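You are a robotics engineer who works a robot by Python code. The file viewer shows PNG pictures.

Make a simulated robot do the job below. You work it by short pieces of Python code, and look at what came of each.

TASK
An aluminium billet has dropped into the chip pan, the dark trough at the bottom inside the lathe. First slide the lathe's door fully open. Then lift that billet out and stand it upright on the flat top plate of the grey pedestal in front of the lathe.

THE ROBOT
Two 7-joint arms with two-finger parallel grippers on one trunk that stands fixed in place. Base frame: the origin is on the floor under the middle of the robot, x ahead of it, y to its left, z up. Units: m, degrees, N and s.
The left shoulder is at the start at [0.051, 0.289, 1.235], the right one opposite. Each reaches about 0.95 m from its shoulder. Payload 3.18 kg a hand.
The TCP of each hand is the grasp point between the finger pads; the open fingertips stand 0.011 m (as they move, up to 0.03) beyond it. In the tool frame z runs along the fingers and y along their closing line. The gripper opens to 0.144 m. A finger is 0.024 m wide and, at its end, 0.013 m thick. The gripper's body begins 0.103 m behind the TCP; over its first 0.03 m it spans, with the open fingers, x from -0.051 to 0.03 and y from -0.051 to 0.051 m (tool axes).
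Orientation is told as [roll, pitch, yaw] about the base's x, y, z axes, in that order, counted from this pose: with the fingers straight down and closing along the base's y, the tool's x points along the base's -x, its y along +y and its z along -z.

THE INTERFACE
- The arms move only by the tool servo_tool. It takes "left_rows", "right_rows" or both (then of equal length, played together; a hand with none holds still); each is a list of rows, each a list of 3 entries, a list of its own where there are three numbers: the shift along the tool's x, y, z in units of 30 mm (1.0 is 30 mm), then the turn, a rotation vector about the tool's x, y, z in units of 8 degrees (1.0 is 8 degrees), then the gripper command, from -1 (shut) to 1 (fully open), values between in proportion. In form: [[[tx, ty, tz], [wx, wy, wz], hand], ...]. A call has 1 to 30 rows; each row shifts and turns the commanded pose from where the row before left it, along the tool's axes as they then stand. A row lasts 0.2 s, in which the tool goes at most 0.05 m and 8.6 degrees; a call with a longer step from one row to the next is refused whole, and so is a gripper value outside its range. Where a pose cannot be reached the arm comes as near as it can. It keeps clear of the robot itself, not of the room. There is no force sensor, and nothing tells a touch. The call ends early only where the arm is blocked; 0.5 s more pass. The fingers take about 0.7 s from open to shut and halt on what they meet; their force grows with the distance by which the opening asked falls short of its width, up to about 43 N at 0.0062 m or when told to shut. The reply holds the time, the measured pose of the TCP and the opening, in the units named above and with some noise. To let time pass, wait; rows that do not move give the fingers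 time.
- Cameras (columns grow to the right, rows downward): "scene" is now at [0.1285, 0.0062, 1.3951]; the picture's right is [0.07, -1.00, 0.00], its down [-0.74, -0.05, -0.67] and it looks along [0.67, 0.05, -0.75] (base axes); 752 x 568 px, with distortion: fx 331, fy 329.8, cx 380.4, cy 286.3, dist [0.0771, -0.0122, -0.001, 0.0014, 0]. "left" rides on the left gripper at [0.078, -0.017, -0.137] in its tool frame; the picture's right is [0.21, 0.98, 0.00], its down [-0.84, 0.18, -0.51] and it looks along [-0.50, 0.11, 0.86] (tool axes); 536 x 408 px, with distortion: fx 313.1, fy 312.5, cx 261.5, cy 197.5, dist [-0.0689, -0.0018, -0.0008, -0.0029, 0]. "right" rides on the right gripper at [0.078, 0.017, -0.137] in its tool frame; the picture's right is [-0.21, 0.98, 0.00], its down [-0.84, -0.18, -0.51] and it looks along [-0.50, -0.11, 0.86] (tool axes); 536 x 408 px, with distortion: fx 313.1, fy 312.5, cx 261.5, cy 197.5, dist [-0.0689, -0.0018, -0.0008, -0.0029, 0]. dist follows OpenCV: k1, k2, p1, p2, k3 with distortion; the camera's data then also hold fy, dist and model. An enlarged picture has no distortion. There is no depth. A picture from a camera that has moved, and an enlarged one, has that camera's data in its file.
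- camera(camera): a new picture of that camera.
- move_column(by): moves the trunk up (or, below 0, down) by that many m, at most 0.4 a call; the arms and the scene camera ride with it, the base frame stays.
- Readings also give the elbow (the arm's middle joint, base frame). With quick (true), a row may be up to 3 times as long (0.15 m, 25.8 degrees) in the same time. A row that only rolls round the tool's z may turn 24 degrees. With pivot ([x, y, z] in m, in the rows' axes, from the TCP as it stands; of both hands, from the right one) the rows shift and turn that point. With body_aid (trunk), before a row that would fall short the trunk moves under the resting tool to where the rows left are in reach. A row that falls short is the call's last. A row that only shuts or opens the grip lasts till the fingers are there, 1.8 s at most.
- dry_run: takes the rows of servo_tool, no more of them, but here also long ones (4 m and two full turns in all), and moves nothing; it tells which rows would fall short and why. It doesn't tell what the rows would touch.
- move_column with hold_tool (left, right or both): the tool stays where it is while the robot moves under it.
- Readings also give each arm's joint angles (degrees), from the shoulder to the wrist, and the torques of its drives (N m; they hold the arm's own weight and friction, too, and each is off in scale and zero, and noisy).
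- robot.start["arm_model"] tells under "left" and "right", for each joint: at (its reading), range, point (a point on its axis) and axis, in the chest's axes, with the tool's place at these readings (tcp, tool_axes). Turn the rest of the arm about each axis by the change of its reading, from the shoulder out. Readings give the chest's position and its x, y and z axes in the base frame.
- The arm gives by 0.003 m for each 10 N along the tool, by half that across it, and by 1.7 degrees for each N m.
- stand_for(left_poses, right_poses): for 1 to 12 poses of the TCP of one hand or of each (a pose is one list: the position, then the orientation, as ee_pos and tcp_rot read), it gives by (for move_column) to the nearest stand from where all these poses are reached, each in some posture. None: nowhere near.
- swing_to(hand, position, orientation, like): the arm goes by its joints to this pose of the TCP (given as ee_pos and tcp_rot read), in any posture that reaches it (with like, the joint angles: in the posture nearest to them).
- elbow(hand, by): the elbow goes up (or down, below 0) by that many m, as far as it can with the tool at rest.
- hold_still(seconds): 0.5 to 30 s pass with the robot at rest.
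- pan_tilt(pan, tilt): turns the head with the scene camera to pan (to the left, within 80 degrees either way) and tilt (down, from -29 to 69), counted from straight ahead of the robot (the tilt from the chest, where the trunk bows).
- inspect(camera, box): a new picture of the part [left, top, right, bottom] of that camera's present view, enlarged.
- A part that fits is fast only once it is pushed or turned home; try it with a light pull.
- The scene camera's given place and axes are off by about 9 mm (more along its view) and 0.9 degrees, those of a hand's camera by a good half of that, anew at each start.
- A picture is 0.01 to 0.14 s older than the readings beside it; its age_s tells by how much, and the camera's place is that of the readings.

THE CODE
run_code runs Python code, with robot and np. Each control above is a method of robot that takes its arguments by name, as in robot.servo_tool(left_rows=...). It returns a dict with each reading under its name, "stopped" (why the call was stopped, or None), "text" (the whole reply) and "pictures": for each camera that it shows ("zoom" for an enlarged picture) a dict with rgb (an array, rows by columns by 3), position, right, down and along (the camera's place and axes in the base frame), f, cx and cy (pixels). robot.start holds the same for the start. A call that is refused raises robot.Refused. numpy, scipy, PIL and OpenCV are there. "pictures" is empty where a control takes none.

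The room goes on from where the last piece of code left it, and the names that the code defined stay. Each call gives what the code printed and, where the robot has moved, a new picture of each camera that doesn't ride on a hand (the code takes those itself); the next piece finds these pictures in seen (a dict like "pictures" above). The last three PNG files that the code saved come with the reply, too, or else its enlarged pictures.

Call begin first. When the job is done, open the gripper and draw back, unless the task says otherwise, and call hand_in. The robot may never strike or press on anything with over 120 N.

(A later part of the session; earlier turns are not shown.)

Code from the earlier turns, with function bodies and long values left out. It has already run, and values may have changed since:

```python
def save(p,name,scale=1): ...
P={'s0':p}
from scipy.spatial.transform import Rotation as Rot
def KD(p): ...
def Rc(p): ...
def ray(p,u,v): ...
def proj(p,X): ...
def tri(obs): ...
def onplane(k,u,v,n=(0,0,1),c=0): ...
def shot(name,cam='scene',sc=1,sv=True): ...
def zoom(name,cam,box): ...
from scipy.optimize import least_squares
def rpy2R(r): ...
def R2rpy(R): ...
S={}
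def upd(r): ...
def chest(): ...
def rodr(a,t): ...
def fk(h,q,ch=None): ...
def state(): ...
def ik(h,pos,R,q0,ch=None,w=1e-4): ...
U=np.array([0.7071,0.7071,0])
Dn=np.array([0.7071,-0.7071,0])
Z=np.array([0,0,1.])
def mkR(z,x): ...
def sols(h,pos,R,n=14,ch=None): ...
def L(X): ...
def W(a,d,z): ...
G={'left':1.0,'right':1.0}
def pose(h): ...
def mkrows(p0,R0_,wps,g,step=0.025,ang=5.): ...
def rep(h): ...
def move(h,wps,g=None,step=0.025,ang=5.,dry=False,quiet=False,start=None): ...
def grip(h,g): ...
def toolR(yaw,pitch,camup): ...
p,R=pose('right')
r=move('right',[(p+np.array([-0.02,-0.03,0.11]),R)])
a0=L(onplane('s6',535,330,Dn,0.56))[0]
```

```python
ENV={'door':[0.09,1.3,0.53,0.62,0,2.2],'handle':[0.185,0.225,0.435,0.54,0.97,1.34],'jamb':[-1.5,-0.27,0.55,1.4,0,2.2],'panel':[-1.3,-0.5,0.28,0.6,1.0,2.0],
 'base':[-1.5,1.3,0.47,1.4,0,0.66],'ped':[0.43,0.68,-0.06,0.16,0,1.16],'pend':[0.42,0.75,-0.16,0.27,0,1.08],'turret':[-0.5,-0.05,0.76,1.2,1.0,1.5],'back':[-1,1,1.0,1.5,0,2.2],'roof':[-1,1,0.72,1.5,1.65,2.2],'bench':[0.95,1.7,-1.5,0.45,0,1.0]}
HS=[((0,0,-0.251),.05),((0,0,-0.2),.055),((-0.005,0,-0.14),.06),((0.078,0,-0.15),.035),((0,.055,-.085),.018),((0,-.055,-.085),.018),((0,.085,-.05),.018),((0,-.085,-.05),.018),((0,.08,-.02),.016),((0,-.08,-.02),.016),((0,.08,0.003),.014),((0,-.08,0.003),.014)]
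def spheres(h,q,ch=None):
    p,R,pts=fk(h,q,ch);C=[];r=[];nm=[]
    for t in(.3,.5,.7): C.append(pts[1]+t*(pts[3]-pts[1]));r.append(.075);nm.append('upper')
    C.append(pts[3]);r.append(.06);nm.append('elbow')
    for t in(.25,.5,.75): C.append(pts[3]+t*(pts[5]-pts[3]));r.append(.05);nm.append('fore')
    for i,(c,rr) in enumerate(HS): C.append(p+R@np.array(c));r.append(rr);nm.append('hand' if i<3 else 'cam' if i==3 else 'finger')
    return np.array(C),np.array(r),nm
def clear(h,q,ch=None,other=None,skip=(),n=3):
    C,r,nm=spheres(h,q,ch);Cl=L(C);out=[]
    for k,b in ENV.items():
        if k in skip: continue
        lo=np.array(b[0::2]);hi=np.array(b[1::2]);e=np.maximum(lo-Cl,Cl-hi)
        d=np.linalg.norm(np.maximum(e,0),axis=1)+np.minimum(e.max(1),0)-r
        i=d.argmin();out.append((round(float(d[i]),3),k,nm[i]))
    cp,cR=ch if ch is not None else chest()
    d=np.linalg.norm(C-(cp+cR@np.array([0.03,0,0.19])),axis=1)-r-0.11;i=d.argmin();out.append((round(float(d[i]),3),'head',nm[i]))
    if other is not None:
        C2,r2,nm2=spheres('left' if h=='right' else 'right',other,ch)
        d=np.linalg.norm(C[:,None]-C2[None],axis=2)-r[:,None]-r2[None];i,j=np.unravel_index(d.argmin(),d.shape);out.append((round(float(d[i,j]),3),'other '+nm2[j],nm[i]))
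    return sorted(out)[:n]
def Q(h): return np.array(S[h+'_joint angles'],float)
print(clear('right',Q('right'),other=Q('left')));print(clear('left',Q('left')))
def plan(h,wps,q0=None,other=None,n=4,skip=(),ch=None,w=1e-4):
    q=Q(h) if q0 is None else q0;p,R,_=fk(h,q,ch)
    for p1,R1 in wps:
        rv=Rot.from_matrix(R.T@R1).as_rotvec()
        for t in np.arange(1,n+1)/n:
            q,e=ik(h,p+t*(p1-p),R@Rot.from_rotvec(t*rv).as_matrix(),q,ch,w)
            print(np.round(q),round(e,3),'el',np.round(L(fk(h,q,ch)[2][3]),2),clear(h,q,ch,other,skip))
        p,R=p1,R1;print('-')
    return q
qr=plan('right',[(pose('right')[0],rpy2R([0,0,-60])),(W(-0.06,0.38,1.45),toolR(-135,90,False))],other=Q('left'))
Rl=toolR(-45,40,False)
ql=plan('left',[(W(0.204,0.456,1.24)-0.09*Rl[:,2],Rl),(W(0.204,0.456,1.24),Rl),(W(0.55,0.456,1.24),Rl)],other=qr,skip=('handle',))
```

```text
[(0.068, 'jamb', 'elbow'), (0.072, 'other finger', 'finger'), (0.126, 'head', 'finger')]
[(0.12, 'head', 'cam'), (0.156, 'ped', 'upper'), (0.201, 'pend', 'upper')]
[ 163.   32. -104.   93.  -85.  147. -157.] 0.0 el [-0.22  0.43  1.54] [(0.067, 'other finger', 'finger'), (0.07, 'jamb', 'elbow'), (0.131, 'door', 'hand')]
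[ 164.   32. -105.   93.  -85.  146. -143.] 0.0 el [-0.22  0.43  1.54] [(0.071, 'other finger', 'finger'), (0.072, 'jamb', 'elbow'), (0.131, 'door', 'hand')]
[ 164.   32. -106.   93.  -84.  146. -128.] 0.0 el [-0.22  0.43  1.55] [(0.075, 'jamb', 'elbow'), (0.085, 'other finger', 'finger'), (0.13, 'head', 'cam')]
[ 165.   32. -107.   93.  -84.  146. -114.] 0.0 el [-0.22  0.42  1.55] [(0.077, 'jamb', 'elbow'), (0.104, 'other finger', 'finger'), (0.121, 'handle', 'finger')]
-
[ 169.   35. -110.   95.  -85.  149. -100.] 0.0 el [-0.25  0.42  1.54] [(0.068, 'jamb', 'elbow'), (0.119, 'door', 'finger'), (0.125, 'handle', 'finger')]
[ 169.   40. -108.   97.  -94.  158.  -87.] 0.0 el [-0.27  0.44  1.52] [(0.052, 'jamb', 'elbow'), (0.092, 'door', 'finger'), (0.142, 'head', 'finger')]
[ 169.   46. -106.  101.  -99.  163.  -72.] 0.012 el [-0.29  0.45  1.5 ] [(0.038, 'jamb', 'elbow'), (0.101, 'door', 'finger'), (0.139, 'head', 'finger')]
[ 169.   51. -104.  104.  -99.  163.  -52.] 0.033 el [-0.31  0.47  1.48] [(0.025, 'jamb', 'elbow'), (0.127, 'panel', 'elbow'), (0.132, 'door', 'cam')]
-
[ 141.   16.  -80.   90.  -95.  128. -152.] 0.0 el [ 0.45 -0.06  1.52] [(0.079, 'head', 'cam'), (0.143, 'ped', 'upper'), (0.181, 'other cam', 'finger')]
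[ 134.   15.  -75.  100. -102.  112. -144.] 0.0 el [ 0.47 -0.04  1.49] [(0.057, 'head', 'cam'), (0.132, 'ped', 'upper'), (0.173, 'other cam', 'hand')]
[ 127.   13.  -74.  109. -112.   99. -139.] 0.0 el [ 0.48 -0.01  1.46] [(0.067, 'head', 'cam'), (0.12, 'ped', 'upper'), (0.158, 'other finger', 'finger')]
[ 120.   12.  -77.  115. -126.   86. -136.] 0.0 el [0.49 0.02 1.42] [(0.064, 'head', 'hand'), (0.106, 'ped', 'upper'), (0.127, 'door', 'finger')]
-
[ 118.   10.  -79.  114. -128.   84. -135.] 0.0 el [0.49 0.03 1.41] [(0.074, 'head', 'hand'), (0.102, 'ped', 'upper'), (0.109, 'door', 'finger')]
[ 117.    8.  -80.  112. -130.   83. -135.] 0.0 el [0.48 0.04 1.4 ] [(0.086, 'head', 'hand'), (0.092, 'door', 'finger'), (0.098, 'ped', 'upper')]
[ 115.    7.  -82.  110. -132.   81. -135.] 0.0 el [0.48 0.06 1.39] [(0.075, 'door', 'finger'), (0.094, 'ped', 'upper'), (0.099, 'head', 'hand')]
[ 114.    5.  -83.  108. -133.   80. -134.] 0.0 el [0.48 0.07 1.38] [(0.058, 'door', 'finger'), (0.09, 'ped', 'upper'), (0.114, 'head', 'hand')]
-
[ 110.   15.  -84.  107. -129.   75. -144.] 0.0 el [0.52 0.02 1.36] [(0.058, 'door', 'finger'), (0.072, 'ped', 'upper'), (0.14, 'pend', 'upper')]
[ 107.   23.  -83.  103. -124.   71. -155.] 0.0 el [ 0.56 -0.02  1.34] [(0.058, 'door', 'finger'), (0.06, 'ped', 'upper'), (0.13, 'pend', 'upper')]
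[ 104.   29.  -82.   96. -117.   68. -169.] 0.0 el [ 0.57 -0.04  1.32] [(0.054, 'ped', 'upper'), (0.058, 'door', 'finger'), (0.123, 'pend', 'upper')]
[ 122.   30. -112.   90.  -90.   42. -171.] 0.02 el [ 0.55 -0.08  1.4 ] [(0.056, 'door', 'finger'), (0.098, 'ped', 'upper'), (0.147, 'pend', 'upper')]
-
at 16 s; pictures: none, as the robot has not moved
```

```python
upd(robot.move_column(by=0.05));print(S['chest position'],S['chest axes'])
rep('right')
p,R=pose('right')
move('right',[(p,rpy2R([0,0,-45]))],g=-0.6)
shot('right2','right')
p,R=pose('right')
move('right',[(W(0.02,0.36,p[2]),toolR(-45,85,False))],dry=True)
qr=plan('right',[(W(0.02,0.36,p[2]),toolR(-45,85,False))],other=Q('left'))
Rl=toolR(-45,35,True)
pl,_=pose('left')
ql=plan('left',[(pl,rpy2R([0,0,60])),(pl,rpy2R([0,0,135])),(W(0.215,0.456,1.24)-0.10*Rl[:,2],Rl),(W(0.204,0.456,1.24),Rl),(W(0.55,0.456,1.24),Rl)],other=qr,skip=('handle',),n=3)
```

```text
[0.0288, -0.0008, 1.2859] [[1.0, 0.0, -0.0017], [0.0, 1.0, -0.0001], [0.0017, 0.0001, 1.0]]
right t 17.2 L [0.0696 0.3359 1.4936] xyz [ 0.2867 -0.1883  1.4936] rot [0.7, -0.2, -0.4] open 0.1441 
   q [157.9, 33.4, -96.8, 93.1, -91.6, 151.3, -171.8] elbowL [-0.2051  0.4521  1.5801] 
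   tq [15.64, 0.83, 2.41, -9.65, 0.23, 0.29, -0.13] stop None
right t 19.7 L [0.0701 0.3362 1.4959] xyz [ 0.2873 -0.1882  1.4959] rot [-0.2, -0.1, -44.9] open 0.0287 
   q [157.9, 32.8, -96.9, 92.6, -93.2, 153.2, -128.9] elbowL [-0.2006  0.4491  1.5804] 
   tq [15.45, 0.98, 2.82, -9.56, 0.23, 0.23, 0.01] stop None
every row is in reach
[ 160.   34.  -98.   94.  -94.  154. -131.] 0.0 el [-0.22  0.45  1.58] [(0.056, 'jamb', 'elbow'), (0.097, 'other finger', 'finger'), (0.13, 'door', 'hand')]
[ 162.   36. -100.   95.  -96.  156. -133.] 0.0 el [-0.23  0.44  1.58] [(0.053, 'jamb', 'elbow'), (0.109, 'other finger', 'finger'), (0.129, 'door', 'hand')]
[ 164.   37. -102.   97.  -97.  157. -136.] 0.0 el [-0.24  0.44  1.58] [(0.052, 'jamb', 'elbow'), (0.121, 'other finger', 'finger'), (0.129, 'door', 'hand')]
[ 166.   38. -104.   98.  -99.  158. -139.] 0.0 el [-0.26  0.44  1.58] [(0.053, 'jamb', 'elbow'), (0.131, 'door', 'hand'), (0.133, 'other finger', 'finger')]
-
[ 151.   17.  -94.   80.  -90.  144. -144.] 0.0 el [ 0.42 -0.1   1.6 ] [(0.118, 'head', 'cam'), (0.142, 'other finger', 'finger'), (0.198, 'ped', 'upper')]
[ 151.   17.  -94.   80.  -89.  144. -124.] 0.0 el [ 0.42 -0.1   1.6 ] [(0.125, 'head', 'cam'), (0.145, 'other cam', 'cam'), (0.198, 'ped', 'upper')]
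[ 151.   17.  -94.   81.  -89.  143. -104.] 0.0 el [ 0.42 -0.1   1.6 ] [(0.113, 'head', 'finger'), (0.137, 'other cam', 'cam'), (0.198, 'ped', 'upper')]
-
[151.  17. -94.  81. -89. 143. -79.] 0.0 el [ 0.42 -0.1   1.6 ] [(0.089, 'head', 'finger'), (0.144, 'other cam', 'cam'), (0.199, 'ped', 'upper')]
[151.  17. -94.  81. -89. 143. -54.] 0.0 el [ 0.42 -0.1   1.6 ] [(0.082, 'head', 'finger'), (0.154, 'other finger', 'cam'), (0.199, 'ped', 'upper')]
[151.  17. -95.  81. -89. 143. -29.] 0.0 el [ 0.42 -0.1   1.6 ] [(0.095, 'head', 'finger'), (0.166, 'other finger', 'finger'), (0.199, 'ped', 'upper')]
-
[137.  20. -79.  98. -91. 114.   5.] 0.0 el [ 0.47 -0.07  1.55] [(0.105, 'head', 'finger'), (0.123, 'other finger', 'finger'), (0.175, 'ped', 'upper')]
[ 125.   20.  -75.  115. -107.   94.   31.] 0.0 el [ 0.51 -0.04  1.49] [(0.087, 'head', 'hand'), (0.102, 'other finger', 'cam'), (0.155, 'ped', 'upper')]
[ 114.   15.  -80.  126. -140.   85.   53.] 0.0 el [0.52 0.02 1.43] [(0.057, 'head', 'hand'), (0.09, 'other finger', 'cam'), (0.132, 'ped', 'upper')]
-
[ 111.   12.  -83.  123. -143.   83.   54.] 0.0 el [0.51 0.04 1.42] [(0.075, 'head', 'hand'), (0.085, 'other finger', 'cam'), (0.112, 'door', 'finger')]
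[ 109.    9.  -85.  119. -146.   81.   54.] 0.0 el [0.5  0.05 1.41] [(0.085, 'door', 'finger'), (0.088, 'other finger', 'cam'), (0.096, 'head', 'hand')]
[ 107.    6.  -87.  114. -148.   79.   54.] 0.0 el [0.49 0.07 1.39] [(0.058, 'door', 'finger'), (0.098, 'other finger', 'cam'), (0.116, 'ped', 'upper')]
-
[ 103.   20.  -87.  113. -141.   69.   42.] 0.0 el [0.55 0.   1.36] [(0.058, 'door', 'finger'), (0.096, 'ped', 'upper'), (0.171, 'pend', 'upper')]
[  99.   31.  -86.  106. -129.   59.   26.] 0.0 el [ 0.58 -0.05  1.34] [(0.058, 'door', 'finger'), (0.088, 'ped', 'upper'), (0.159, 'pend', 'upper')]
[  96.   35.  -83.   92. -113.   55.    2.] 0.0 el [ 0.59 -0.08  1.32] [(0.058, 'door', 'finger'), (0.082, 'ped', 'upper'), (0.148, 'pend', 'upper')]
-
at 20 s; pictures: scene, right2.png
```

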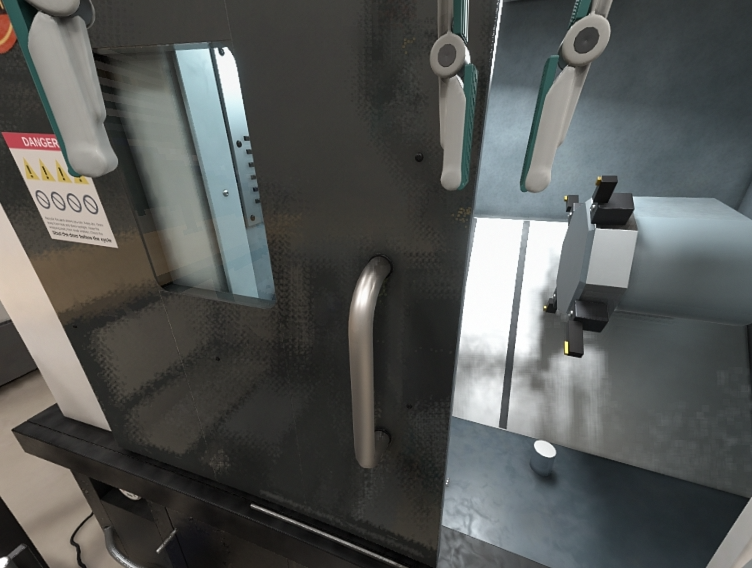

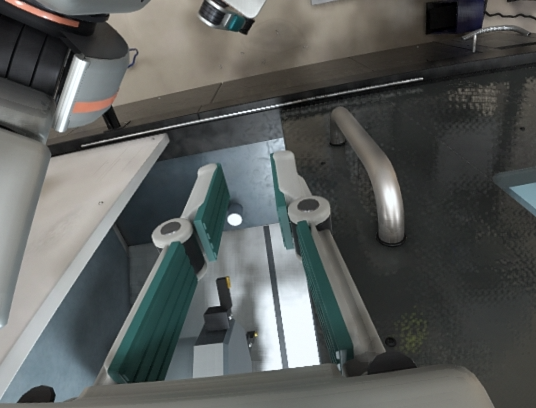

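```python
p,R=pose('right')
move('right',[(W(0.02,0.36,p[2]),toolR(-45,85,False))])
shot('right3','right',sv=False)
pl,_=pose('left')
for i,y in enumerate([0,45,90,135]):
    move('left',[(pl,rpy2R([0,0,y]))],quiet=True,ang=6)
    shot('left%d'%(i+1),'left',sv=(i>=2))
rep('left')
move('left',[(W(0.26,0.30,1.39),toolR(-45,58,True))])
print(clear('left',Q('left'),other=Q('right')))
shot('left5','left');shot('s9',sv=False)
```

```text
right t 21.0 L [0.0206 0.3586 1.4951] xyz [ 0.2682 -0.239   1.4951] rot [0.0, -4.8, -44.9] open 0.0287 
   q [166.4, 38.6, -103.7, 98.1, -98.4, 158.4, -138.6] elbowL [-0.26    0.4371  1.5796] 
   tq [12.63, -0.72, 2.2, -9.34, 0.1, 0.23, -0.12] stop None
left t 27.7 L [0.2915 0.1815 1.4896] xyz [0.3345 0.0778 1.4896] rot [0.0, 0.0, 135.1] open 0.1438 
   q [151.3, 16.7, -94.7, 80.0, -88.9, 143.6, -29.4] elbowL [ 0.4165 -0.0974  1.5972] 
   tq [12.43, 2.67, 4.5, -5.09, -0.03, -0.13, -0.01] stop None
left t 29.7 L [0.2605 0.2987 1.3895] xyz [ 0.3954 -0.027   1.3895] rot [0.3, 32.0, 135.4] open 0.1438 
   q [131.1, 21.5, -77.9, 107.9, -97.7, 95.7, 21.4] elbowL [ 0.4956 -0.0606  1.5201] 
   tq [14.79, 1.92, 7.4, -4.75, -0.7, -0.73, -0.04] stop None
[(0.096, 'other finger', 'finger'), (0.113, 'head', 'hand'), (0.13, 'handle', 'finger')]
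at 30 s; pictures: scene, left3.png, left4.png, left5.png
```

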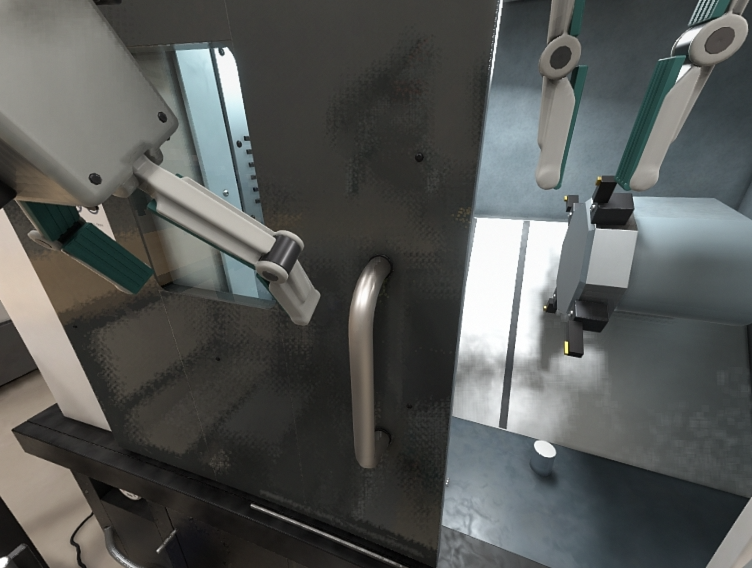

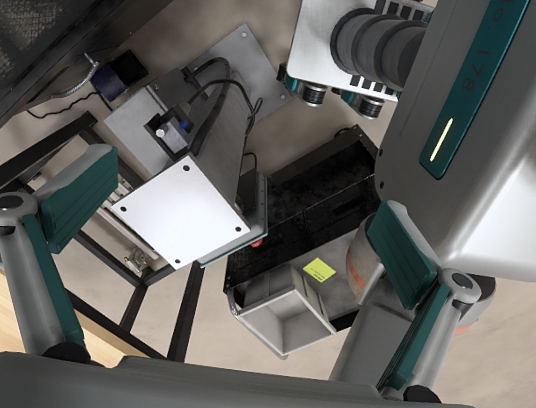

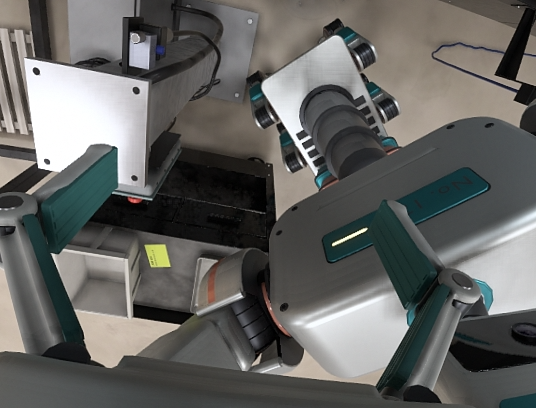

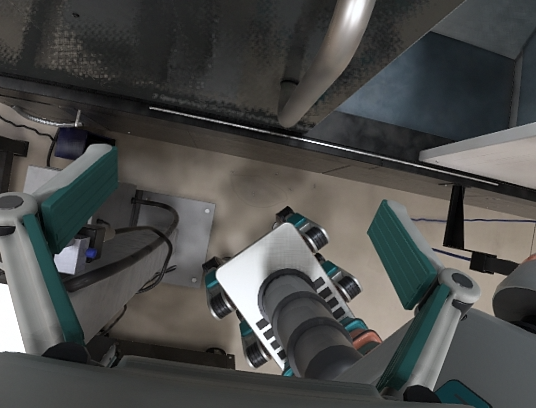

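```python
TR={
'h1':[('s0',150,177),('s3',283,394),('s8',445,178),('left3',123,209),('left4',36,71)],
'h2':[('s0',195,230),('s3',305,460),('s8',462,233),('left3',186,168),('left4',136,90)],
'h3':[('s0',27,296),('s3',152,514),('left0',445,124),('s8',345,234),('left3',238,228),('left4',134,178)],
'h4':[('s0',3,220),('s3',171,425),('left0',470,201),('s8',350,178),('left3',177,261),('left4',47,161)],
'bolt':[('s0',596,257),('s1',323,245),('s2',350,510),('right0',240,196),('s5',294,284),('s4',180,385),('s9',409,407)],
'bolt2':[('s0',397,156),('s1',74,232),('s2',101,483),('right0',389,279),('s3',501,396),('left0',187,274),('s5',24,286),('s7',341,463),('s8',713,236),('s9',218,358),('left5',76,15)],
'bolt3':[('s2',343,234),('s4',20,33),('s9',419,157),('right2',391,342)],
'railL':[('s5',153,432),('s1',189,377),('s0',392,299),('s8',586,381),('s9',252,506),('right0',346,183),('right2',423,79),('left5',150,108),('left0',213,177)],
'railR':[('left5',497,185),('right2',82,144)],
'bb1':[('left3',244,34),('left4',250,21),('left5',207,211),('s0',362,484),('s8',442,530),('right0',323,51),('left0',262,54)],
'bb2':[('left3',284,98),('left4',237,96),('left5',195,280)],
'billet':[('s0',734,379),('s1',455,277),('s2',508,548),('right0',109,170),('z1',370,265),('z2',239,344),('s4',347,368),('s5',429,305),('s9',544,448),('right2',235,219)],
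'slot':[('s5',396,300),('s1',421,270),('s4',313,369),('s2',463,529),('z2',285,394),('s0',680,341),('z1',161,234),('s9',502,427),('right2',266,225)],
'tool':[('s5',438,208),('s1',473,175),('s2',507,420),('s4',335,273),('right0',59,232),('s9',567,347),('s6',233,509),('right2',228,282)],
}
def refine(k,u,v,r=4):
    g=P[k]['rgb'].astype(float).mean(2);u0,v0=int(round(u)),int(round(v));R_=r+4
    if u0<R_ or v0<R_: return u,v
    w=g[v0-R_:v0+R_+1,u0-R_:u0+R_+1];m=np.clip(np.median(w)*0.75-w,0,None)
    yy,xx=np.mgrid[-R_:R_+1,-R_:R_+1];m*= (xx**2+yy**2)<=R_**2
    return u0+(m*xx).sum()/m.sum(),v0+(m*yy).sum()/m.sum()
for h in('h1','h2','h3','h4'): TR[h]=[(k,)+refine(k,u,v) for k,u,v in TR[h]]
CAM={'z1':'scene','z2':'right'}
def camof(k): return CAM.get(k) or ('left' if k.startswith('left') else 'right' if k.startswith('right') else 'scene')
OFF={c:np.zeros(6) for c in('scene','left','right')}
def corr(k,off=None):
    p=P[k];o=(off or OFF)[camof(k)];R=Rc(p);R2=R@Rot.from_rotvec(o[3:]).as_matrix()
    q=dict(p);q['position']=p['position']+R@o[:3];q['right'],q['down'],q['along']=R2.T;return q
def BA():
    names=list(TR);X0=np.array([tri(TR[n])[0] for n in names]);ks=sorted({o[0] for n in names for o in TR[n]})
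    by={k:[(i,o[1],o[2]) for i,n in enumerate(names) for o in TR[n] if o[0]==k] for k in ks}
    sg=np.r_[[.005,.005,.008],np.radians([.55]*3)];sg=np.r_[sg,sg*.55,sg*.55]
    def f(x):
        off=dict(zip(('scene','left','right'),x[:18].reshape(3,6)));X=x[18:].reshape(-1,3);r=[x[:18]/sg]
        for k in ks:
            b=np.array(by[k]);r.append(((proj(corr(k,off),X[b[:,0].astype(int)])-b[:,1:])*min(1,330/P[k]['f']*1.5)/0.8).ravel())
        return np.concatenate(r)
    s=least_squares(f,np.r_[np.zeros(18),X0.ravel()],loss='soft_l1',f_scale=1.5,x_scale=0.01)
    for c,o in zip(('scene','left','right'),s.x[:18].reshape(3,6)): OFF[c]=o;print(c,o[:3],np.degrees(o[3:]))
    XX=dict(zip(names,s.x[18:].reshape(-1,3)))
    for n in names: print(n,L(XX[n]),np.round([np.linalg.norm(proj(corr(k),XX[n])[0]-[u,v]) for k,u,v in TR[n]],1))
    return XX
XX=BA()
def ctri(obs): return tri([(corr(k),u,v) for k,u,v in obs])
def cplane(k,u,v,n,c): return onplane(corr(k),u,v,n,c)
```

```text
scene [ 0.0012 -0.0102 -0.0044] [0.2227 0.2524 0.5534]
left [ 0.005  -0.0057 -0.0032] [-0.3606 -0.0636 -0.2978]
right [ 0.0038 -0.0057 -0.0016] [-0.5886  0.509  -0.5667]
h1 [0.6062 0.1339 1.1693] [0.7 1.2 0.6 0.4 0.9]
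h2 [0.4622 0.1338 1.1663] [0.2 0.2 0.2 0.8 0.3]
h3 [ 0.4623 -0.0119  1.1661] [0.3 0.2 0.4 0.1 0.8 0.3]
h4 [ 0.6088 -0.012   1.1661] [0.2 0.2 0.3 0.1 1.7 0.7]
bolt [0.1568 0.5185 1.0986] [0.5 1.  0.3 0.2 0.5 0.3 0.9]
bolt2 [0.5352 0.5181 1.0994] [0.5 0.1 0.3 0.1 0.3 0.6 0.1 0.4 0.7 0.8 0.9]
bolt3 [0.1564 0.5181 1.4682] [0.2 0.2 0.3 0.5]
railL [0.5185 0.5013 0.7027] [0.6 0.2 0.5 0.8 0.9 0.6 1.1 0.8 1.6]
railR [-0.5331  0.4954  0.7149] [0.6 0.6]
bb1 [0.3537 0.2269 0.0439] [0.1 0.8 0.1 0.7 1.  1.1 1.5]
bb2 [ 0.3554 -0.1421 -0.0777] [1.5 0.5 0.6]
billet [-0.1216  0.8517  0.7414] [0.5 0.6 0.2 0.1 2.2 0.9 0.  0.3 0.9 0.5]
slot [-0.0294  0.9427  0.6823] [0.7 0.1 0.4 0.6 0.8 2.  4.  1.4 0.9]
tool [-0.1024  0.8064  1.0797] [0.9 0.9 0.6 1.2 1.  0.8 0.3 0.3]
at 30 s; pictures: none, as the robot has not moved
```

```python
def vline(obs):
    A=[];b=[]
    for k,u,v in obs:
        o,d=ray(corr(k),u,v);n=np.array([-d[1],d[0]]);n/=np.linalg.norm(n);A.append(n);b.append(n@o[:2])
    x=np.linalg.lstsq(np.array(A),np.array(b),rcond=None)[0];return L(np.r_[x,0]),np.array(A)@x-b
print(vline([('s9',361,340),('s9',364,430),('left5',341,35),('left5',305,95),('right2',372,158),('s0',573,177),('s5',226,270),('s2',290,480),('right0',291,215)]))
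print('top mount',L(ctri([('s0',695,12),('s1',243,55),('right0',263,314),('s2',311,343),('s9',381,268),('right2',392,237)])[0]))
print('bot mount',L(ctri([('s0',541,285),('s1',302,284),('right0',264,183),('s2',318,560),('s9',380,440),('left5',289,87)])[0]))
ENV['door']=[0.09,1.3,0.515,0.6,0,2.2];ENV['ped']=[0.44,0.63,-0.035,0.155,0,1.17];ENV['pend']=[0.42,0.75,-0.16,0.27,0,1.11]
ENV['jamb']=[-1.5,-0.27,0.53,1.4,0,2.2];ENV['base']=[-1.5,1.3,0.45,1.4,0,0.70];ENV['turret']=[-0.5,-0.04,0.74,1.2,1.06,1.5]
Rl=toolR(-45,35,True)
move('left',[(W(0.205,0.36,1.315),Rl)])
print(clear('left',Q('left'),other=Q('right')))
shot('left6','left');shot('right4','right')
```

```text
(array([0.2055, 0.4474, 0.    ]), array([ 0.0009,  0.0006, -0.0033,  0.0028,  0.0016,  0.0003, -0.0034,
        0.0007, -0.0004]))
top mount [0.2008 0.5132 1.3347]
bot mount [0.2022 0.512  1.0174]
left t 31.3 L [0.2024 0.3603 1.3147] xyz [ 0.3979 -0.1117  1.3147] rot [-0.4, 54.9, 134.5] open 0.1438 
   q [122.8, 15.7, -83.3, 127.0, -132.3, 78.4, 59.1] elbowL [ 0.5008 -0.0069  1.4821] 
   tq [15.18, 2.12, 7.22, -4.0, -1.13, -0.62, -0.01] stop None
[(0.037, 'head', 'hand'), (0.077, 'handle', 'finger'), (0.083, 'other finger', 'cam')]
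at 31 s; pictures: scene, left6.png, right4.png
```

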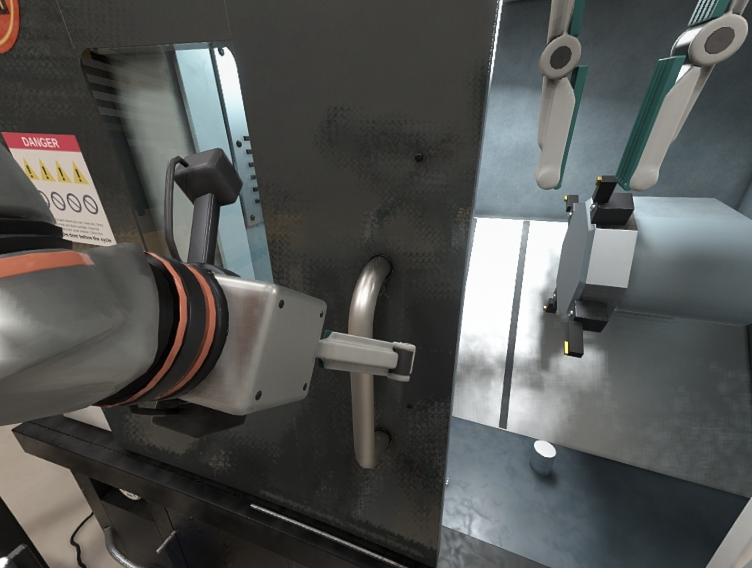

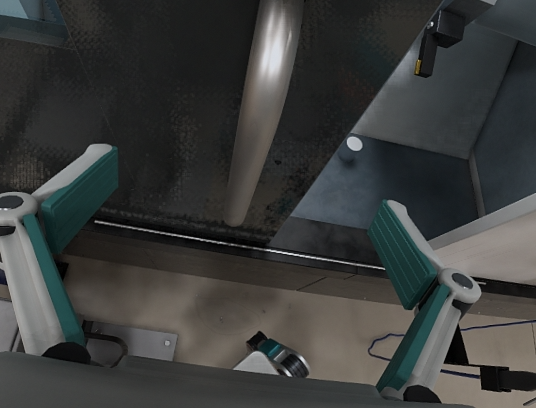

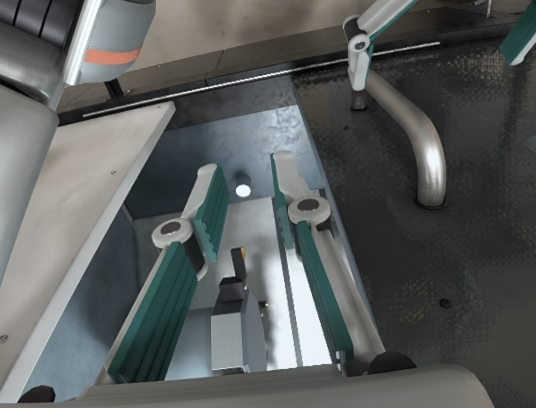

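```python
print(vline([('left6',273,50),('left6',250,160),('s9',361,340),('s9',364,430),('right2',372,158),('s5',226,270),('s2',290,480),('right4',400,110)]))
move('left',[(W(0.2035,0.452,1.255),Rl)],step=0.02)
print(clear('left',Q('left'),other=Q('right'),skip=('handle',)))
shot('left7','left');shot('right5','right')
print(proj(corr('left7'),[pose('left')[0],W(0.2035,0.448,1.255),W(0.2035,0.448,1.1)]))
```

```text
(array([0.2041, 0.4449, 0.    ]), array([-0.0021,  0.0019,  0.0006,  0.0003,  0.0016, -0.0034,  0.0006,
        0.0004]))
left t 33.2 L [0.2044 0.4506 1.2538] xyz [ 0.4632 -0.1741  1.2538] rot [0.3, 55.4, 135.4] open 0.1438 
   q [115.1, 6.8, -91.6, 114.8, -141.7, 71.8, 60.5] elbowL [0.4793 0.0576 1.4362] 
   tq [17.79, 2.88, 8.82, -3.21, -1.1, -0.58, -0.01] stop None
[(0.047, 'door', 'finger'), (0.089, 'other finger', 'cam'), (0.11, 'head', 'hand')]
[[251.5605 209.0271]
 [252.9674 213.2011]
 [228.5073 269.8876]]
at 33 s; pictures: scene, left7.png, right5.png
```

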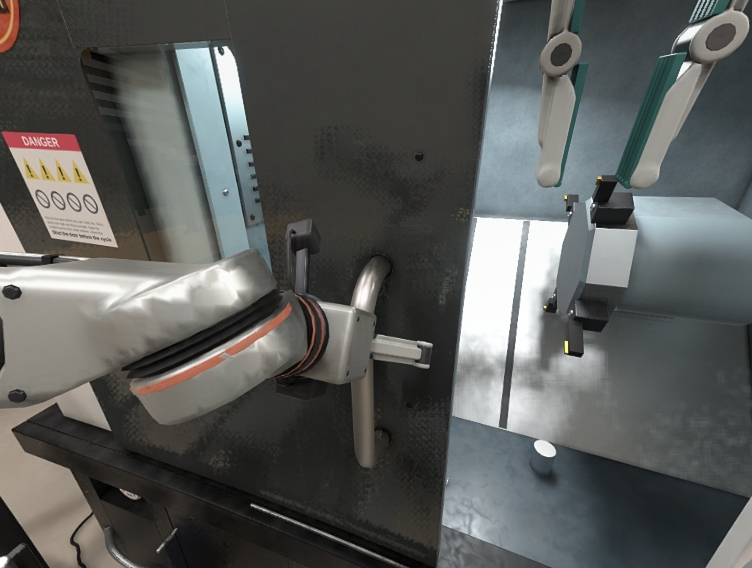

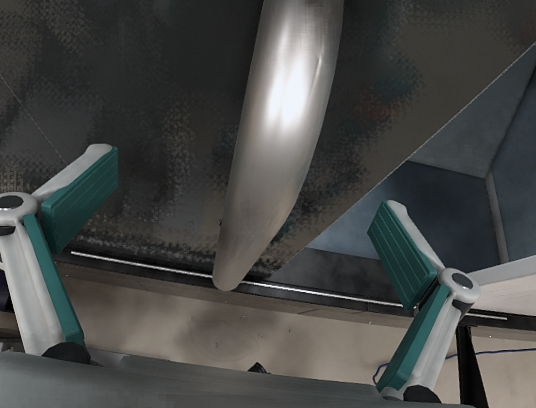

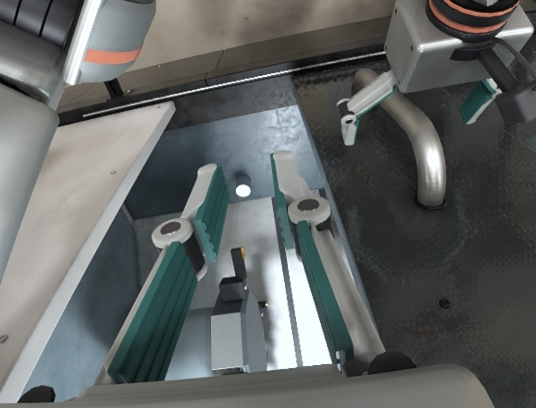

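```python
move('left',[(W(0.2025,0.450,1.255),Rl)],quiet=True)
tq0=np.array(S['left_joint torques'])
grip('left',-1)
shot('left8','left')
def jac(h,q):
    p0,R0_,_=fk(h,q);J=np.zeros((6,7))
    for i in range(7):
        q2=q.copy();q2[i]+=0.1;p,R,_=fk(h,q2);J[:3,i]=(p-p0)/np.radians(.1);J[3:,i]=Rot.from_matrix(R@R0_.T).as_rotvec()/np.radians(.1)
    return J
def force(h,tq0):
    J=jac(h,Q(h));dt=np.array(S[h+'_joint torques'])-tq0
    return L(np.linalg.lstsq(J[:3].T,dt,rcond=None)[0])
print('F',force('left',tq0))
p,R=pose('left');pg=p.copy();Rg=R.copy()
move('left',[(p+0.03*U,R)],step=0.006)
print('F',force('left',tq0),'moved',L(pose('left')[0]-pg))
```

```text
left t 34.9 L [0.2036 0.4522 1.2573] xyz [ 0.4637 -0.1758  1.2573] rot [-0.3, 54.8, 134.5] open 0.0285 
   q [115.4, 6.5, -91.3, 114.2, -140.3, 71.8, 59.3] elbowL [0.4784 0.058  1.4396] 
   tq [18.04, 3.65, 8.88, -3.7, -0.99, -0.34, -0.1] stop None
F [ 1.2122  1.3959 -0.611 ]
left t 36.4 L [0.226  0.4513 1.2568] xyz [ 0.4789 -0.1593  1.2568] rot [-0.2, 54.9, 134.4] open 0.0285 
   q [114.3, 9.9, -91.6, 114.6, -139.6, 69.9, 57.0] elbowL [0.4978 0.0451 1.431 ] 
   tq [18.46, 9.82, 6.72, -5.61, -1.55, 1.41, -0.2] stop None
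F [11.6177 -3.6211  0.7176] moved [ 0.0224 -0.0009 -0.0005]
at 36 s; pictures: scene, left8.png
```

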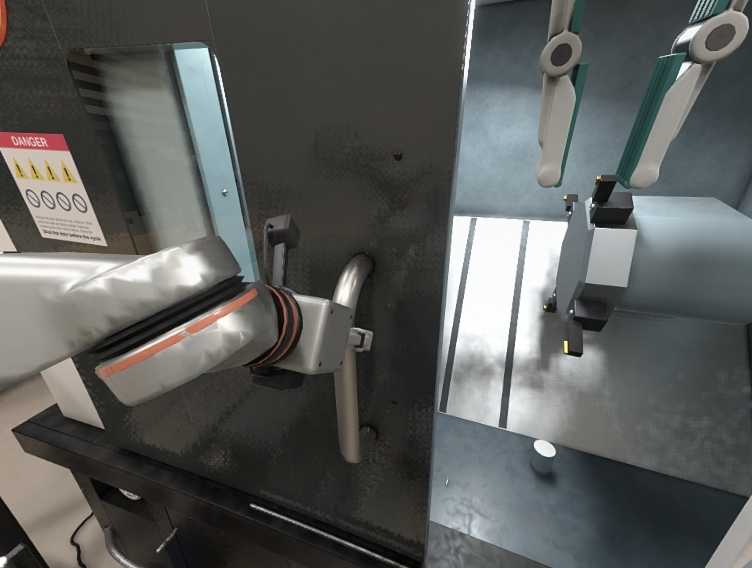

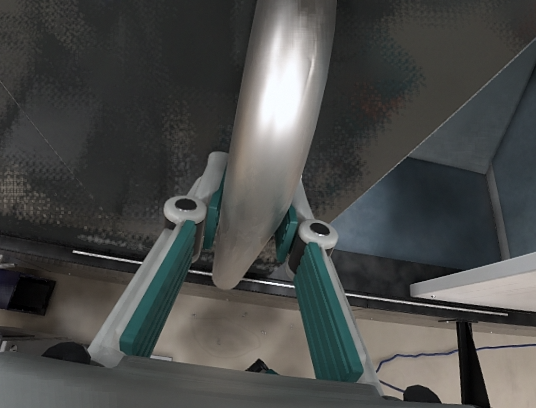

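```python
def slide(n,ds=0.008,Fmax=30):
    for i in range(n):
        p,R=pose('left')
        dv=R.T@(U*ds)
        r=upd(robot.servo_tool(left_rows=[[list(map(float,dv/0.03/2)),[0,0,0],-1.0]]*2))
        p2,_=pose('left');F=force('left',tq0);c=clear('left',Q('left'),skip=('handle','door'),n=1)
        print(S['time_s'],L(p2),round(float((p2-p)@U),4),np.round(F),S['left_tcp_rot'],S['left_opening'],c,r['stopped'])
        if F[0]>Fmax or r['stopped'] or c[0][0]<0.04 or ((p2-p)@U<0.35*ds and i>0): break
slide(16)
rep('left')
shot('left9','left')
```

```text
37.5 [0.2356 0.4528 1.2559] 0.0096 [ 9. -2.  0.] [-0.2, 54.8, 134.4] 0.0285 [(0.126, 'ped', 'upper')] None
38.4 [0.2428 0.451  1.2568] 0.0072 [11. -2.  1.] [-0.2, 54.7, 134.2] 0.0285 [(0.124, 'ped', 'upper')] None
39.4 [0.2506 0.4523 1.2567] 0.0078 [10. -2.  1.] [-0.2, 54.8, 134.2] 0.0285 [(0.123, 'ped', 'upper')] None
40.5 [0.2585 0.4518 1.2574] 0.0079 [10. -2.  1.] [-0.2, 54.8, 134.2] 0.0285 [(0.122, 'ped', 'upper')] None
41.5 [0.2675 0.4516 1.2561] 0.009 [ 9. -2.  2.] [-0.2, 54.7, 134.2] 0.0285 [(0.124, 'ped', 'upper')] None
42.6 [0.2741 0.4522 1.2575] 0.0066 [ 9. -0.  1.] [-0.2, 54.8, 134.3] 0.0285 [(0.123, 'ped', 'upper')] None
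43.7 [0.2838 0.4525 1.2575] 0.0096 [ 9. -1.  2.] [-0.2, 54.7, 134.2] 0.0285 [(0.122, 'ped', 'upper')] None
44.6 [0.2912 0.4518 1.2568] 0.0074 [ 9. -1.  1.] [-0.2, 54.8, 134.3] 0.0285 [(0.12, 'ped', 'upper')] None
45.6 [0.298  0.4522 1.2568] 0.0069 [9. 1. 1.] [-0.2, 54.8, 134.3] 0.0285 [(0.12, 'ped', 'upper')] None
46.6 [0.3061 0.4525 1.2567] 0.0081 [ 9. -1.  1.] [-0.2, 54.7, 134.2] 0.0285 [(0.118, 'ped', 'upper')] None
47.6 [0.3134 0.452  1.2562] 0.0073 [ 9. -1.  1.] [-0.2, 54.8, 134.3] 0.0285 [(0.118, 'ped', 'upper')] None
48.6 [0.3217 0.4516 1.2574] 0.0083 [9. 2. 3.] [-0.1, 54.6, 134.3] 0.0285 [(0.117, 'ped', 'upper')] None
49.7 [0.3301 0.4528 1.258 ] 0.0085 [8. 2. 4.] [-0.1, 54.7, 134.3] 0.0285 [(0.116, 'ped', 'upper')] None
50.7 [0.3386 0.4533 1.2576] 0.0085 [8. 0. 3.] [-0.1, 54.7, 134.3] 0.0285 [(0.115, 'ped', 'upper')] None
51.7 [0.3472 0.453  1.2571] 0.0086 [8. 0. 4.] [-0.1, 54.7, 134.3] 0.0285 [(0.115, 'ped', 'upper')] None
52.7 [0.3536 0.4525 1.2574] 0.0064 [8. 1. 3.] [-0.1, 54.7, 134.2] 0.0285 [(0.114, 'ped', 'upper')] None
left t 52.7 L [0.3536 0.4525 1.2574] xyz [ 0.57   -0.0699  1.2574] rot [-0.1, 54.7, 134.2] open 0.0285 
   q [109.7, 24.5, -92.8, 111.3, -130.7, 59.2, 41.3] elbowL [ 0.5568 -0.0261  1.3988] 
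   tq [21.51, 7.01, 8.4, -7.14, -2.68, 0.89, 0.11] stop None
at 53 s; pictures: scene, left9.png
```

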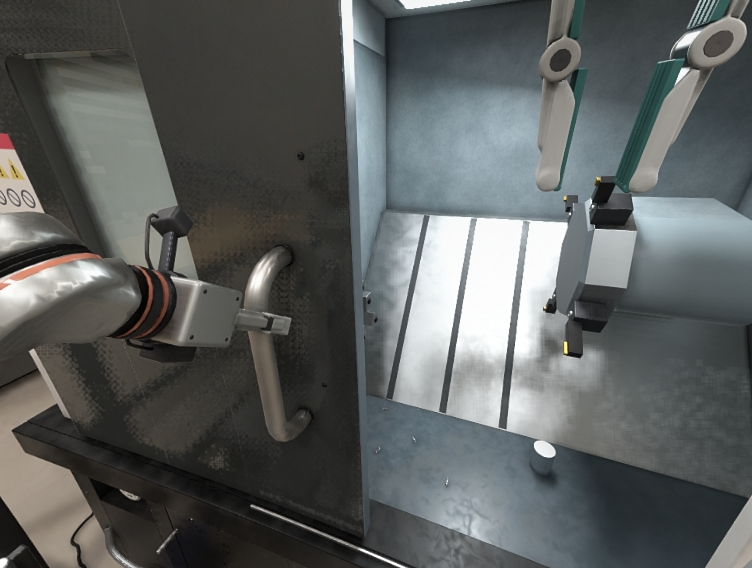

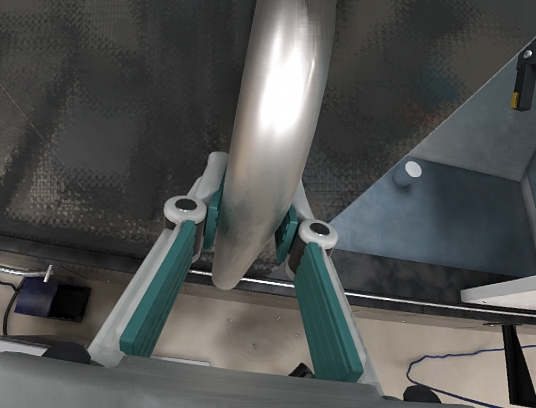

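```python
slide(20,Fmax=24)
rep('left')
shot('left10','left')
```

```text
53.7 [0.3608 0.4513 1.2561] 0.0072 [ 7. -1.  4.] [-0.1, 54.7, 134.2] 0.0285 [(0.114, 'ped', 'upper')] None
54.7 [0.3689 0.4523 1.2565] 0.0081 [8. 1. 4.] [-0.1, 54.7, 134.3] 0.0285 [(0.114, 'ped', 'upper')] None
55.7 [0.3782 0.4529 1.2571] 0.0093 [7. 2. 4.] [-0.1, 54.7, 134.3] 0.0285 [(0.113, 'ped', 'upper')] None
56.7 [0.3867 0.4526 1.2571] 0.0085 [8. 2. 3.] [-0.2, 54.6, 134.3] 0.0278 [(0.112, 'ped', 'upper')] None
57.7 [0.3947 0.4527 1.2566] 0.008 [7. 3. 4.] [-0.2, 54.6, 134.3] 0.0278 [(0.112, 'ped', 'upper')] None
58.7 [0.4015 0.4525 1.2561] 0.0068 [7. 0. 3.] [0.0, 54.8, 134.4] 0.0278 [(0.112, 'ped', 'upper')] None
59.7 [0.4108 0.452  1.2567] 0.0093 [7. 1. 3.] [0.0, 54.9, 134.5] 0.0278 [(0.111, 'ped', 'upper')] None
60.7 [0.4175 0.4527 1.2562] 0.0066 [7. 3. 4.] [0.0, 54.9, 134.5] 0.0278 [(0.111, 'ped', 'upper')] None
61.7 [0.4266 0.4532 1.2575] 0.0091 [6. 2. 3.] [0.0, 54.8, 134.4] 0.0278 [(0.11, 'ped', 'upper')] None
62.7 [0.4354 0.4536 1.2575] 0.0088 [7. 2. 3.] [-0.1, 54.5, 134.4] 0.0278 [(0.11, 'ped', 'upper')] None
63.7 [0.4431 0.4521 1.2568] 0.0077 [6. 1. 5.] [-0.1, 54.5, 134.4] 0.0278 [(0.11, 'ped', 'upper')] None
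64.7 [0.4501 0.4519 1.2571] 0.007 [7. 4. 5.] [-0.1, 54.5, 134.4] 0.0278 [(0.11, 'ped', 'upper')] None
65.7 [0.4571 0.4528 1.258 ] 0.0071 [6. 0. 5.] [-0.1, 54.7, 134.3] 0.0278 [(0.109, 'ped', 'upper')] None
66.7 [0.4662 0.4529 1.2577] 0.0091 [6. 2. 5.] [0.0, 54.7, 134.4] 0.0278 [(0.11, 'ped', 'upper')] None
67.7 [0.4747 0.4523 1.2573] 0.0085 [6. 2. 4.] [-0.1, 54.7, 134.3] 0.0278 [(0.11, 'ped', 'upper')] None
68.7 [0.4817 0.4525 1.257 ] 0.007 [7. 1. 6.] [-0.1, 54.7, 134.2] 0.0278 [(0.11, 'ped', 'upper')] None
69.7 [0.4897 0.4528 1.2571] 0.008 [5. 3. 5.] [-0.1, 54.7, 134.2] 0.0278 [(0.109, 'ped', 'upper')] None
70.7 [0.4984 0.4522 1.2564] 0.0088 [6. 3. 5.] [-0.2, 54.7, 134.2] 0.0278 [(0.108, 'ped', 'upper')] None
71.7 [0.5072 0.4525 1.2572] 0.0088 [6. 3. 5.] [-0.2, 54.7, 134.3] 0.0278 [(0.108, 'ped', 'upper')] None
72.7 [0.5151 0.4518 1.2566] 0.0079 [6. 2. 4.] [-0.2, 54.7, 134.3] 0.0278 [(0.107, 'ped', 'upper')] None
left t 72.7 L [0.5151 0.4518 1.2566] xyz [0.6837 0.0448 1.2566] rot [-0.2, 54.7, 134.3] open 0.0278 
   q [106.0, 34.7, -93.2, 96.1, -108.7, 49.5, 10.9] elbowL [ 0.585  -0.0827  1.3678] 
   tq [23.45, 5.39, 9.01, -6.63, -2.47, -0.45, 0.18] stop None
at 73 s; pictures: scene, left10.png
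```

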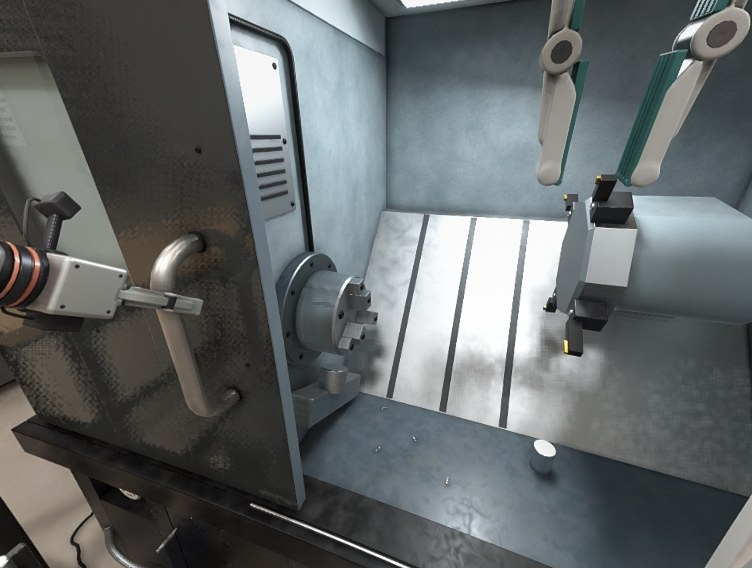

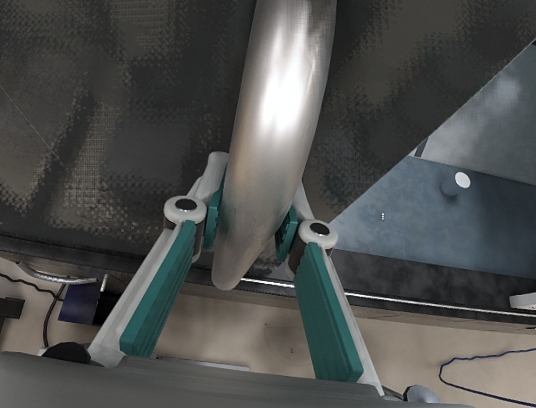

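```python
slide(18,Fmax=20)
rep('left')
shot('left11','left')
```

```text
73.7 [0.524 0.453 1.257] 0.0089 [6. 0. 4.] [-0.2, 54.7, 134.3] 0.0278 [(0.107, 'ped', 'upper')] None
74.8 [0.5295 0.4525 1.2567] 0.0054 [6. 4. 4.] [-0.2, 54.6, 134.4] 0.0278 [(0.106, 'ped', 'upper')] None
75.8 [0.5394 0.4521 1.2576] 0.0099 [6. 3. 5.] [-0.2, 54.6, 134.4] 0.0278 [(0.106, 'ped', 'upper')] None
76.9 [0.5455 0.4523 1.2559] 0.0062 [5. 2. 5.] [-0.1, 54.6, 134.4] 0.0278 [(0.105, 'ped', 'upper')] None
77.9 [0.5511 0.4528 1.2574] 0.0056 [7. 2. 6.] [-0.1, 54.6, 134.4] 0.0278 [(0.105, 'ped', 'upper')] None
78.7 [0.5511 0.453  1.2574] -0.0 [19.  5.  8.] [-0.1, 54.6, 134.2] 0.0278 [(0.106, 'ped', 'upper')] None
left t 78.7 L [0.5511 0.453  1.2574] xyz [0.71   0.0694 1.2574] rot [-0.1, 54.6, 134.2] open 0.0278 
   q [104.1, 35.6, -91.9, 90.1, -102.5, 49.5, 0.6] elbowL [ 0.5863 -0.0856  1.3587] 
   tq [25.87, 12.75, 10.08, -13.87, -4.51, -2.08, -0.29] stop None
at 79 s; pictures: scene, left11.png
```

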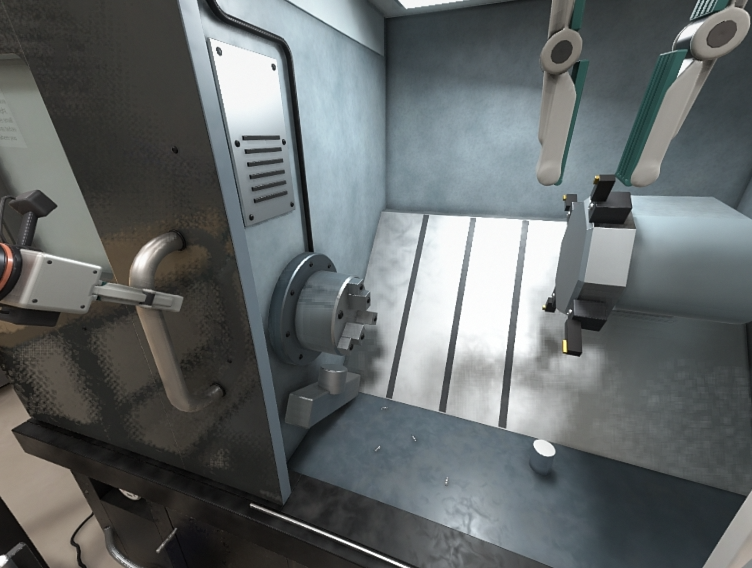

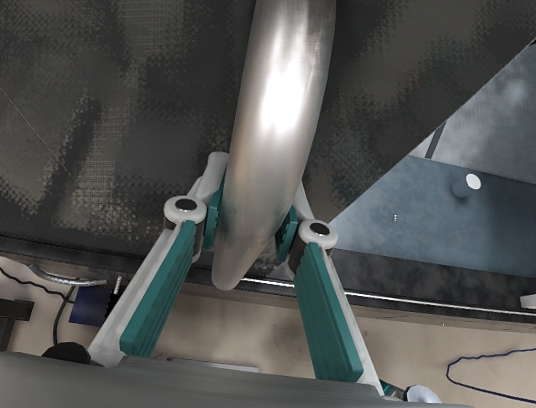

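```python
slide(1,ds=0.005);slide(1,ds=0.005)
rep('left')
robot.pan_tilt(pan=25,tilt=35);shot('s10')
zoom('z3','scene',[280,150,520,330])
```

```text
79.4 [0.5511 0.453  1.2574] 0.0 [26.  8.  7.] [-0.2, 54.5, 134.0] 0.0278 [(0.105, 'ped', 'upper')] None
80.0 [0.551  0.453  1.2574] -0.0001 [32.  7.  8.] [-0.1, 54.5, 133.8] 0.0278 [(0.105, 'ped', 'upper')] None
left t 80.0 L [0.551  0.453  1.2574] xyz [0.71   0.0693 1.2574] rot [-0.1, 54.5, 133.8] open 0.0278 
   q [103.9, 35.5, -91.7, 89.5, -101.7, 49.6, -0.7] elbowL [ 0.5863 -0.0817  1.3541] 
   tq [26.3, 19.96, 8.23, -20.8, -6.68, -2.31, -0.33] stop None
at 82 s; pictures: scene, s10.png, z3.png
```

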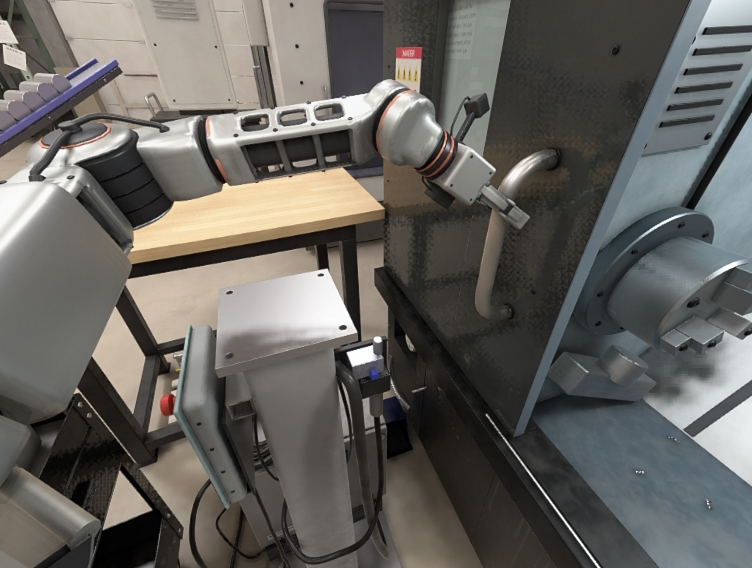

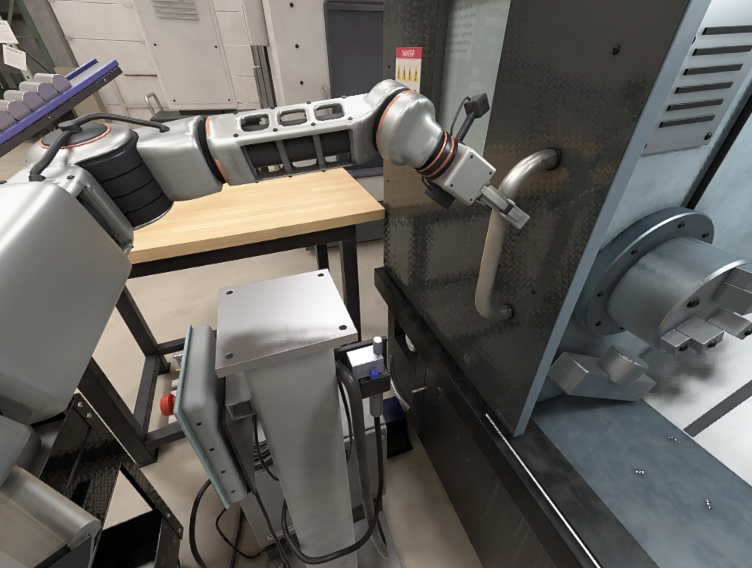

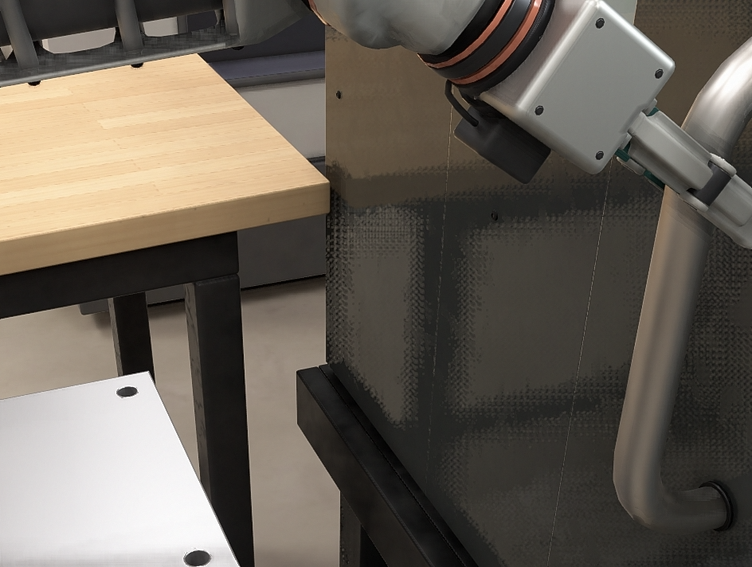

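```python
p,R=pose('left');dv=R.T@(-U*0.023)
upd(robot.servo_tool(left_rows=[[list(map(float,dv/0.03/5)),[0,0,0],-1.0]]*5));rep('left');print(force('left',tq0))
grip('left',0.3)
shot('left12','left',sv=False)
p,R=pose('left')
move('left',[(p-0.10*R[:,2],R)],step=0.02)
print(clear('left',Q('left'),skip=('handle','door')))
robot.pan_tilt(pan=-25,tilt=25);shot('s11',sv=False)
print('bolt3',L(cplane('s11',175,150,Dn,0.518)))
ENV['door']=[0.44,1.3,0.515,0.6,0,2.2];ENV['handle']=[0.53,0.57,0.43,0.54,0.99,1.36];ENV['chuck']=[0.25,0.6,0.68,1.1,0.6,1.25]
zoom('z4','scene',[250,290,430,470])
```

```text
left t 83.1 L [0.5511 0.4531 1.2574] xyz [0.7101 0.0693 1.2574] rot [-0.1, 54.6, 134.3] open 0.0278 
   q [105.0, 35.5, -92.8, 90.6, -102.5, 49.1, 1.7] elbowL [ 0.5853 -0.0865  1.3622] 
   tq [23.95, 1.93, 9.59, -3.3, -0.95, -1.08, -0.1] stop None
[-0.7307  0.3151  4.8475]
left t 84.2 L [0.5555 0.4548 1.2568] xyz [0.7144 0.0712 1.2568] rot [0.1, 54.6, 134.9] open 0.0931 
   q [105.1, 35.5, -92.9, 90.5, -102.8, 49.1, 2.2] elbowL [ 0.5884 -0.0841  1.364 ] 
   tq [23.46, -1.31, 10.32, -1.02, -0.3, -1.11, -0.08] stop None
left t 85.9 L [0.5568 0.3729 1.3145] xyz [0.6574 0.13   1.3145] rot [-0.1, 54.8, 134.9] open 0.0931 
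   q [111.3, 46.4, -90.5, 100.8, -99.7, 56.1, -0.3] elbowL [ 0.5914 -0.159   1.3826] 
   tq [21.29, -2.18, 10.16, -2.02, -0.22, -0.97, -0.1] stop None
[(0.133, 'ped', 'upper'), (0.141, 'pend', 'upper'), (0.216, 'head', 'upper')]
bolt3 [0.5083 0.518  1.4678]
at 87 s; pictures: scene, z4.png
```

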